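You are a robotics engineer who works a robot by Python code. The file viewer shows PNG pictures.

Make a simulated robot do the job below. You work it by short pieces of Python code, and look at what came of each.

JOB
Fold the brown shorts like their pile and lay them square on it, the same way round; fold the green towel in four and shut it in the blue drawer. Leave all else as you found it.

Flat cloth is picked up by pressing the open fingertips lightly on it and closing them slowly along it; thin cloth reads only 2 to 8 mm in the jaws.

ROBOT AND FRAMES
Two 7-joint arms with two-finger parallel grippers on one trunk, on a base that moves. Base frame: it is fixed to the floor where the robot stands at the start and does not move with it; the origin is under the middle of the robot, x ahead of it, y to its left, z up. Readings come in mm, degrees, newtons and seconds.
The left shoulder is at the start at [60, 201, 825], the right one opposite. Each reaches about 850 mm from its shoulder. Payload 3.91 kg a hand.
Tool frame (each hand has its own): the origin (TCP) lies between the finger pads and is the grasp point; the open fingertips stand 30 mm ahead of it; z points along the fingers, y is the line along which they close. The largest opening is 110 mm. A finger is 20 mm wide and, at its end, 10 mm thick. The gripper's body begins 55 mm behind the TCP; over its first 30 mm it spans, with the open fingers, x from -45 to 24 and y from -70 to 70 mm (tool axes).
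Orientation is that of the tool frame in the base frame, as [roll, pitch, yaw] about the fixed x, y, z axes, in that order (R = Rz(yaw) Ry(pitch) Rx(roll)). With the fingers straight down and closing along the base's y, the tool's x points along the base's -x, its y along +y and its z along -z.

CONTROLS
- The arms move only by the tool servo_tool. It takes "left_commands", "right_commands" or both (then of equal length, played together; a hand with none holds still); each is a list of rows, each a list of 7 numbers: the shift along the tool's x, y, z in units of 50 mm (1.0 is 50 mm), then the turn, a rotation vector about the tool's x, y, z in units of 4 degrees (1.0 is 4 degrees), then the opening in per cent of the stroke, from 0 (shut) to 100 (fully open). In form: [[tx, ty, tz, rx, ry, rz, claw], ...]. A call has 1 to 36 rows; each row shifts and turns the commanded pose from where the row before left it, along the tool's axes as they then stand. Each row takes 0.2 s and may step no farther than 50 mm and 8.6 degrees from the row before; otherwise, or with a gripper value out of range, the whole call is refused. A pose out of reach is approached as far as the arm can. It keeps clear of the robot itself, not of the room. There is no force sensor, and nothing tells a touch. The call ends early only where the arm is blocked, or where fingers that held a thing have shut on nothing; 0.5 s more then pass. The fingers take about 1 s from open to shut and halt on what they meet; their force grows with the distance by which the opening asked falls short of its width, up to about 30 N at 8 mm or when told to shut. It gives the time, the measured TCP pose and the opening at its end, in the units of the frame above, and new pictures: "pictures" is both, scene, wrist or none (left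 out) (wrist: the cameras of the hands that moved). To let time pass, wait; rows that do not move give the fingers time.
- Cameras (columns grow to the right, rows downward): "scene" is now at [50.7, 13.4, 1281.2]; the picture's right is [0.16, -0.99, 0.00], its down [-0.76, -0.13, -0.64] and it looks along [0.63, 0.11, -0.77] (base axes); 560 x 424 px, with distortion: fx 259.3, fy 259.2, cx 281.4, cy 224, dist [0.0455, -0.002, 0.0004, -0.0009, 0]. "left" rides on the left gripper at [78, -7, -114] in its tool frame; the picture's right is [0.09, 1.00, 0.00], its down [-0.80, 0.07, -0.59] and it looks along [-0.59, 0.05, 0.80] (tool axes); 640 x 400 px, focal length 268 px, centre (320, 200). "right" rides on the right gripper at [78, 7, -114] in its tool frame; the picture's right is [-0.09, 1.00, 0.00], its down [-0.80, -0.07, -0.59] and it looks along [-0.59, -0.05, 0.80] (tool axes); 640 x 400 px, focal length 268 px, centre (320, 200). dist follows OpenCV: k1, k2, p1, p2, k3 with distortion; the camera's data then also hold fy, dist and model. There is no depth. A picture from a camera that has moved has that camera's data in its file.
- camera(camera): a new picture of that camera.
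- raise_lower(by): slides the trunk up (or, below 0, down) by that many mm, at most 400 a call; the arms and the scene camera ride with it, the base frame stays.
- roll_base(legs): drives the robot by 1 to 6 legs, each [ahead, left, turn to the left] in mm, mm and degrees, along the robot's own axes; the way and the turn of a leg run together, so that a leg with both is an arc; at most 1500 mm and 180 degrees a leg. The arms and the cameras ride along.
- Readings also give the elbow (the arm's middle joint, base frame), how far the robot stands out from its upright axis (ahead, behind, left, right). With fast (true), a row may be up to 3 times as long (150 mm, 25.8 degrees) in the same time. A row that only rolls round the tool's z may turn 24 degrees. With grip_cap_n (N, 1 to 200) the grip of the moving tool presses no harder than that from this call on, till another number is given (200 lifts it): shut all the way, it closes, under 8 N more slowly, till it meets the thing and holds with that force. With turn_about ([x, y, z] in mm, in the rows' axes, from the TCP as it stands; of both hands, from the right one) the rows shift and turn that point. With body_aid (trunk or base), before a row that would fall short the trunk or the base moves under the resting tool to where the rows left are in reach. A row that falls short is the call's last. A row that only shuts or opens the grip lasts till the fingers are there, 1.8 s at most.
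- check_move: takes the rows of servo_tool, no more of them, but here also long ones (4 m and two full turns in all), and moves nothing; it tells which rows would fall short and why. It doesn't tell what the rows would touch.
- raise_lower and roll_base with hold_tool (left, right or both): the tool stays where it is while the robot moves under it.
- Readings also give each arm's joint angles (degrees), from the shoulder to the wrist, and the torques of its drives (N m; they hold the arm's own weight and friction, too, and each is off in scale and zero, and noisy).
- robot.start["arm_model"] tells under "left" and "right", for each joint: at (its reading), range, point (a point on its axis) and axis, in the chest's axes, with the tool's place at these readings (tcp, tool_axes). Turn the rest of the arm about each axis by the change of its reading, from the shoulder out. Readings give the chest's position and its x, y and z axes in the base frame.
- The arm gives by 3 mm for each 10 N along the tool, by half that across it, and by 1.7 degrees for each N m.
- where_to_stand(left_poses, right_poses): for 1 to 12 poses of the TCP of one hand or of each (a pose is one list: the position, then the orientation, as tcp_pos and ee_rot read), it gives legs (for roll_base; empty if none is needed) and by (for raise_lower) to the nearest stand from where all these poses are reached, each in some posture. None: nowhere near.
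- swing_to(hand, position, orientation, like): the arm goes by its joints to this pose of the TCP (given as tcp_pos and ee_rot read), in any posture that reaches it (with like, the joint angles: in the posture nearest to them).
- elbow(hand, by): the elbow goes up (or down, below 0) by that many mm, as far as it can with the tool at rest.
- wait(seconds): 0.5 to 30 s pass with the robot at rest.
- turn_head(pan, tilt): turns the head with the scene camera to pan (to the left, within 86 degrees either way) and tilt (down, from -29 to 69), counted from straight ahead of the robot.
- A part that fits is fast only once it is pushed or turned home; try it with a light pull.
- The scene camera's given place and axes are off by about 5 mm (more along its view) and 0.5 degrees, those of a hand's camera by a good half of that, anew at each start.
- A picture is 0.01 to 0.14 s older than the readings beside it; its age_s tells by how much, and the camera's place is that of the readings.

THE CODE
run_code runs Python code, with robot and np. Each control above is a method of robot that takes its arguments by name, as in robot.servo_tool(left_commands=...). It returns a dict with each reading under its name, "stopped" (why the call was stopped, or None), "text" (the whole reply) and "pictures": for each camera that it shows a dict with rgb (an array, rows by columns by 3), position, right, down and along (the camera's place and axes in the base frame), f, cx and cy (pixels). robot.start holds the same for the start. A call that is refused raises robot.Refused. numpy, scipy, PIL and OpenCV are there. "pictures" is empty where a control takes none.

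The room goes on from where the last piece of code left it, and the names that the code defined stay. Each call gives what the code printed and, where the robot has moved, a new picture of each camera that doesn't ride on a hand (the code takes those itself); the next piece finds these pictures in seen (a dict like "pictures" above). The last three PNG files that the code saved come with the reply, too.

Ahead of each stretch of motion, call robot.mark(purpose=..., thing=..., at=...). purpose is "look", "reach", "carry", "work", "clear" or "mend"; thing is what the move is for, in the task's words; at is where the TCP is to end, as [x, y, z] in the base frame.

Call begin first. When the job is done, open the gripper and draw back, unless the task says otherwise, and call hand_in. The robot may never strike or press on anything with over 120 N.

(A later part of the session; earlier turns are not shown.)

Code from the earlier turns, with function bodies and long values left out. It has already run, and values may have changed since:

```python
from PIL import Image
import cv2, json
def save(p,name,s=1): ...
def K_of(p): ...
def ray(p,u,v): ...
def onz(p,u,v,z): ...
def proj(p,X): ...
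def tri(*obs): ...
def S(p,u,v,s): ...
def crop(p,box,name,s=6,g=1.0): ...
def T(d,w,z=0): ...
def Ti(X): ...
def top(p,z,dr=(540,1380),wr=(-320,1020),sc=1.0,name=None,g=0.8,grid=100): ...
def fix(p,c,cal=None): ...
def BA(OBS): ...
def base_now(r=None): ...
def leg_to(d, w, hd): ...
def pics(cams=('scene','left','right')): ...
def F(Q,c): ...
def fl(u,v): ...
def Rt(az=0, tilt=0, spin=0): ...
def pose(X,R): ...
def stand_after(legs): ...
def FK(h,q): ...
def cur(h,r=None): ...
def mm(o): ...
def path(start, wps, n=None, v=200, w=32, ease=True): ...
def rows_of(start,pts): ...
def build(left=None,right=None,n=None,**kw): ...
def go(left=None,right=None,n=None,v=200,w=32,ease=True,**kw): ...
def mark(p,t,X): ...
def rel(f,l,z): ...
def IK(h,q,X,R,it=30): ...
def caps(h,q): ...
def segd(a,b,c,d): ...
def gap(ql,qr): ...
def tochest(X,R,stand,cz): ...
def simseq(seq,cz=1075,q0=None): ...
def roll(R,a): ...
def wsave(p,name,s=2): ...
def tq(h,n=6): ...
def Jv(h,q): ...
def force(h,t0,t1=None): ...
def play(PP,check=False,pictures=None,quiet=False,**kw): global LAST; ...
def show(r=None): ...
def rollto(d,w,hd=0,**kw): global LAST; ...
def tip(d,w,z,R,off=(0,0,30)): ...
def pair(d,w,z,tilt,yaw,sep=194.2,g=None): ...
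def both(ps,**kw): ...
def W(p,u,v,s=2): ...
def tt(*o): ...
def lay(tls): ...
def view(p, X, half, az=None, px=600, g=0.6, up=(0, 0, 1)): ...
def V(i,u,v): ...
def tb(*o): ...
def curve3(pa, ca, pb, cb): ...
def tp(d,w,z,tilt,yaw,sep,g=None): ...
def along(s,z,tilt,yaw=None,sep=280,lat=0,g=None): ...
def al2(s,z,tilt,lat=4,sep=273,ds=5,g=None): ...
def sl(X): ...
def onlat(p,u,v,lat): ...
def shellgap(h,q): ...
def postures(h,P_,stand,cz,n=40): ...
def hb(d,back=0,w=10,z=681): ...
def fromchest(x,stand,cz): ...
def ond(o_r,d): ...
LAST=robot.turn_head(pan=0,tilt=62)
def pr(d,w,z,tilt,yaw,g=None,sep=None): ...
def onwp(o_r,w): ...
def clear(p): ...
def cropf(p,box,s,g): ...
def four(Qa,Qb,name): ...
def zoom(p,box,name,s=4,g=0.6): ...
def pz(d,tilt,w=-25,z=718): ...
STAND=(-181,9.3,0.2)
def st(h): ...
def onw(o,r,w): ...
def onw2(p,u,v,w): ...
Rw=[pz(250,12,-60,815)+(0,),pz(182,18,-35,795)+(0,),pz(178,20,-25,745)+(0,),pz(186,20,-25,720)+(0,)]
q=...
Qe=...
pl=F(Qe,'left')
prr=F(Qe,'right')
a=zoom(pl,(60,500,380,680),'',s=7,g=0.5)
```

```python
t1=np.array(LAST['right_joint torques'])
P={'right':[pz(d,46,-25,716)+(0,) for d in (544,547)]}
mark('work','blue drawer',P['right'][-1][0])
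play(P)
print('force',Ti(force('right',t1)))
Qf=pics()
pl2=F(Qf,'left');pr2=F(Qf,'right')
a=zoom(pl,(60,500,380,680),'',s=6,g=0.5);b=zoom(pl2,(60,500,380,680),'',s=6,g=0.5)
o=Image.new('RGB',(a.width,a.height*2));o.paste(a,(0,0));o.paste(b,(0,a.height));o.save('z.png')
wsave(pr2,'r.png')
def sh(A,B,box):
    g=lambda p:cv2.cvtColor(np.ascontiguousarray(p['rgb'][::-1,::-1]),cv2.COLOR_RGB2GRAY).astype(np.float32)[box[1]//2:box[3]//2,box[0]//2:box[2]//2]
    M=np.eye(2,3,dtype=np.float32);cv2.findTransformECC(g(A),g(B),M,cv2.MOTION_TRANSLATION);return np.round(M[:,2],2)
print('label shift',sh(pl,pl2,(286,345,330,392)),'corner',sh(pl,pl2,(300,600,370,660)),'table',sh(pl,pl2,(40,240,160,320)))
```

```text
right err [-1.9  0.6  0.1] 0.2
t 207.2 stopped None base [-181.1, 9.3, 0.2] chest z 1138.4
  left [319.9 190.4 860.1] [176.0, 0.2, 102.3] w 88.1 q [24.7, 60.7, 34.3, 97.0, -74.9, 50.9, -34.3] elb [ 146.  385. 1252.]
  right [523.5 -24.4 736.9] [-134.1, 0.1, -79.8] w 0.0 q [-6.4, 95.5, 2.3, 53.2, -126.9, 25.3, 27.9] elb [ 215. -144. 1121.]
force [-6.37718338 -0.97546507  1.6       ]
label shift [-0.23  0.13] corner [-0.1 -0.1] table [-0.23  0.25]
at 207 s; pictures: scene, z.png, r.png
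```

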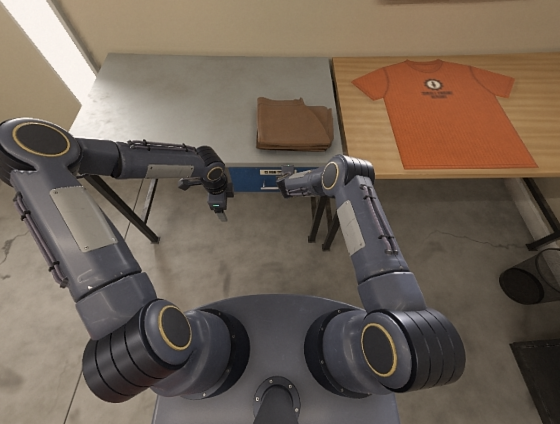

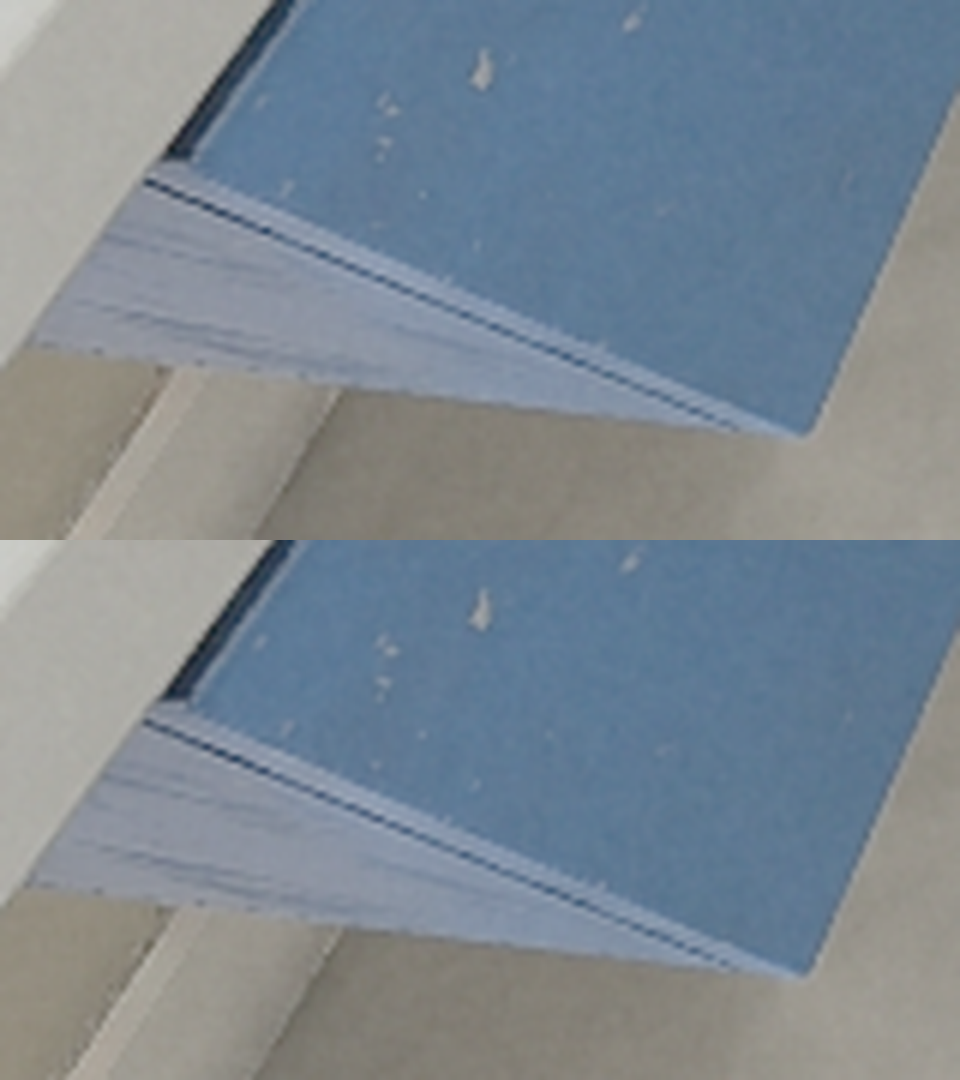

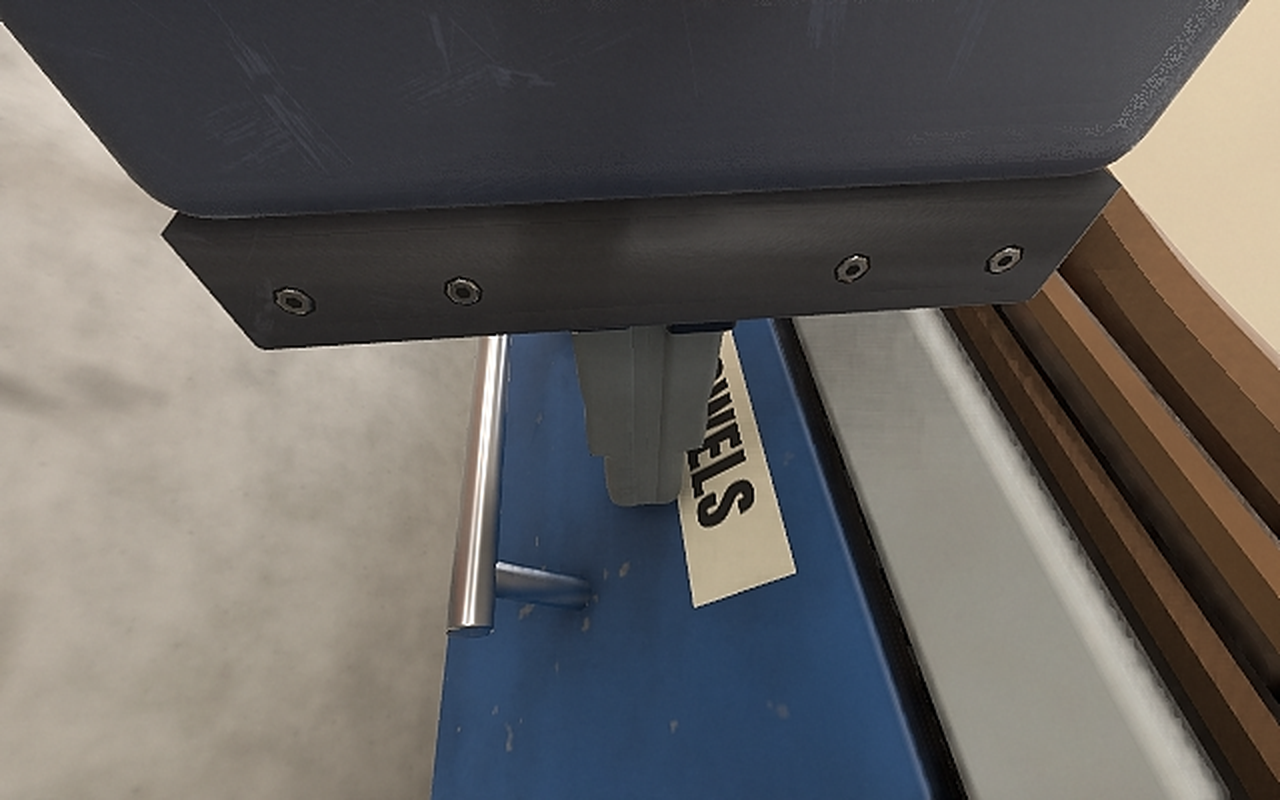

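```python
Rb=[(T(480,-30,765),Rt(0,44,90),0),(T(410,-90,815),Rt(0,32,90),40),(T(330,-180,860),Rt(0,18,88),80)]
go(right=Rb,check=True,v=200)
mark('clear','blue drawer',Rb[-1][0])
go(right=Rb,v=200)
Qg=pics()
ps=F(Qg,'scene')
save(ps,'s.png',2)
a=top(ps,835,dr=(520,960),wr=(-300,200),sc=2,grid=100)
p0=robot.start['pictures']['scene']
Image.fromarray(p0['rgb']).resize((1120,848),Image.LANCZOS).save('s0.png')
Image.fromarray(a).save('t.png')
```

```text
every row is in reach
right err [0.4 0.5 0.4] 0.3
t 209.4 stopped None base [-181.0, 9.3, 0.2] chest z 1140.7
  left [320.4 190.2 859.6] [176.0, 0.2, 102.3] w 88.1 q [24.7, 61.0, 34.2, 96.8, -75.1, 50.7, -34.2] elb [ 147.  385. 1252.]
  right [ 330.4 -179.5  860.4] [-162.0, 0.9, -81.5] w 87.6 q [-2.4, 52.5, -7.0, 105.6, -78.0, 13.2, -16.6] elb [ 149. -250. 1338.]
at 209 s; pictures: scene, s.png, s0.png, t.png
```

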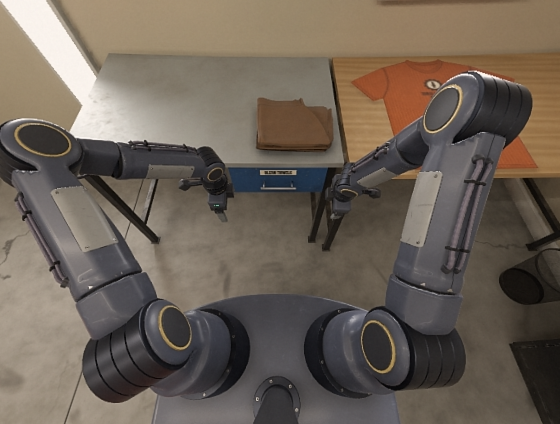

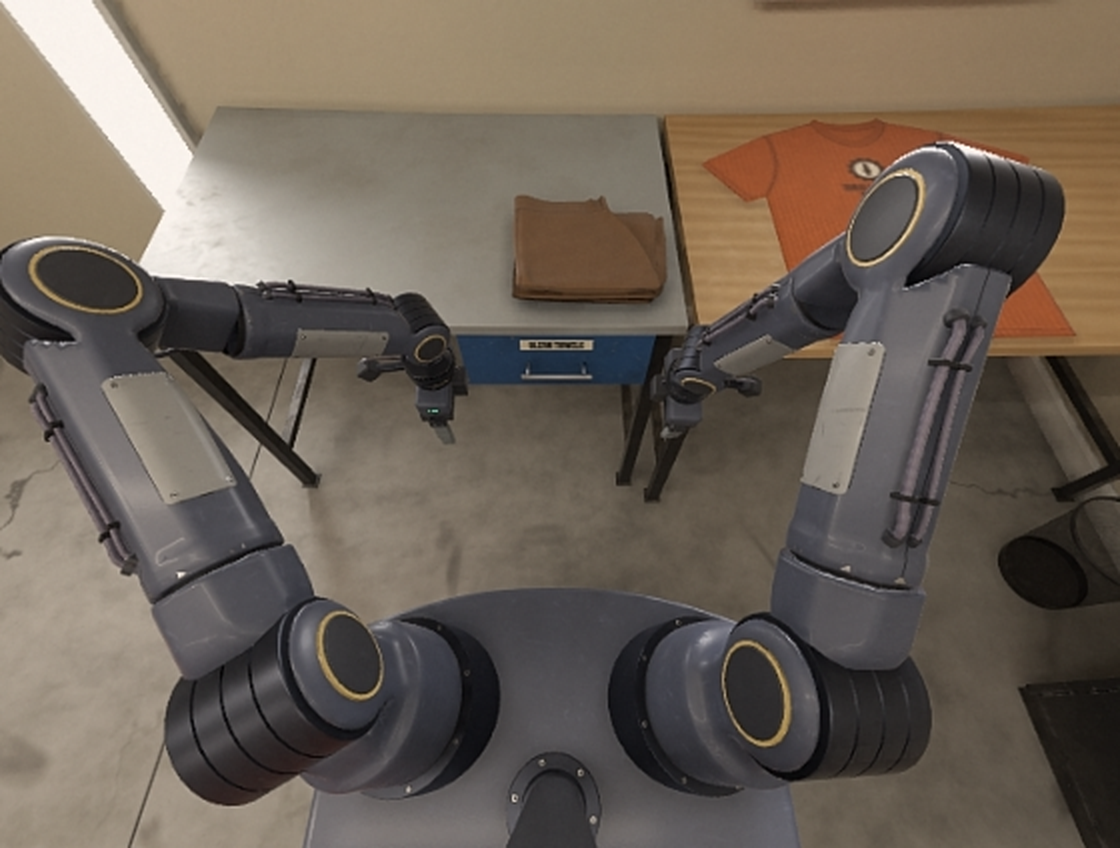

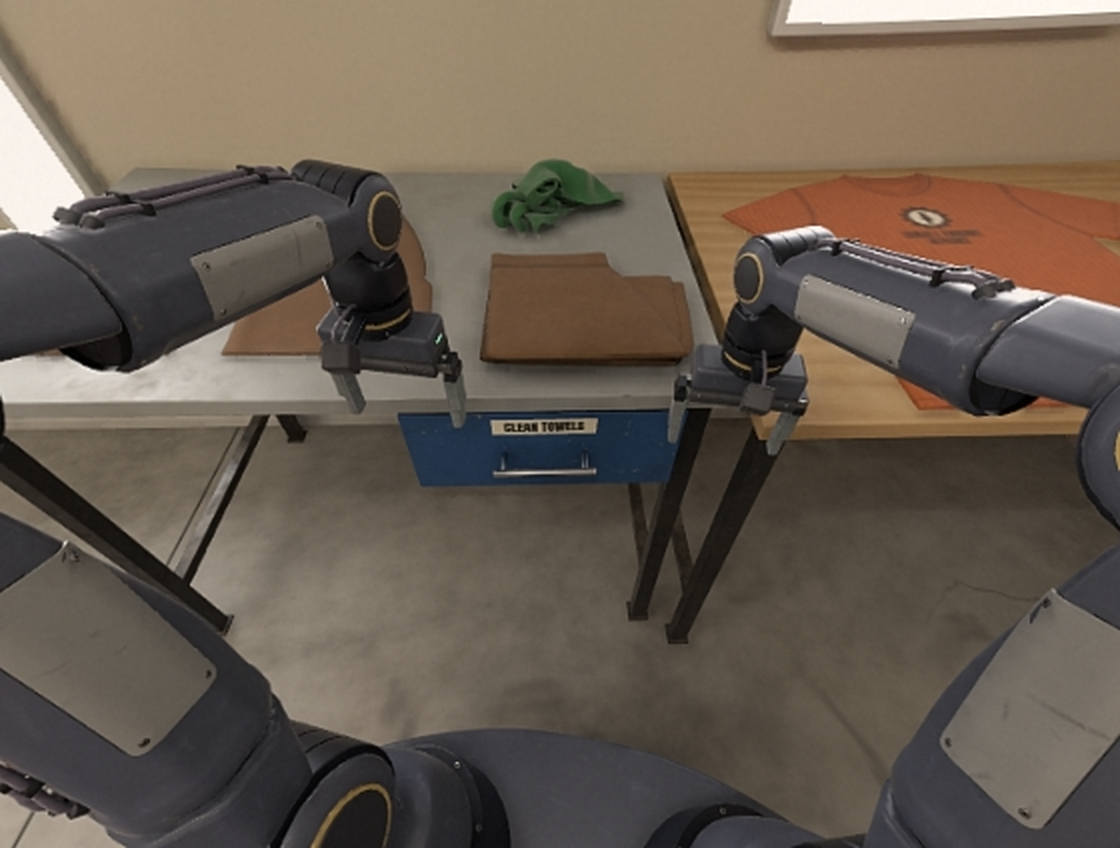

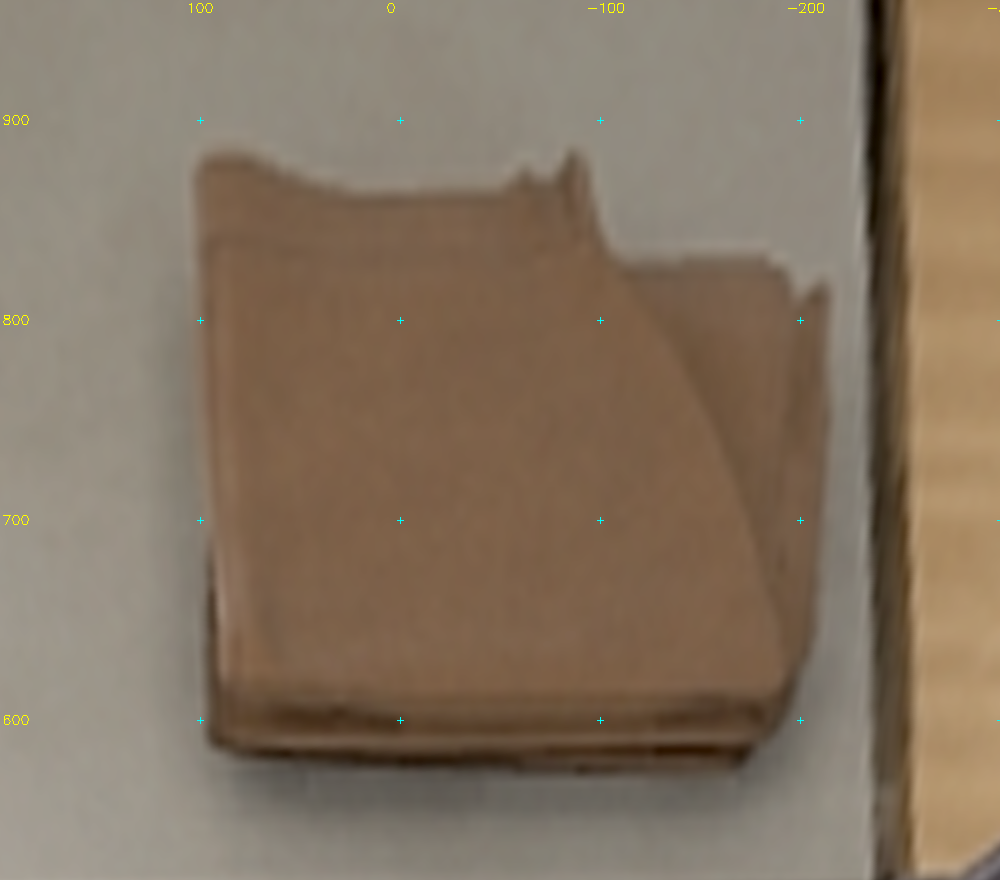

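Request:
hand_in()

```text
Handed in.
```

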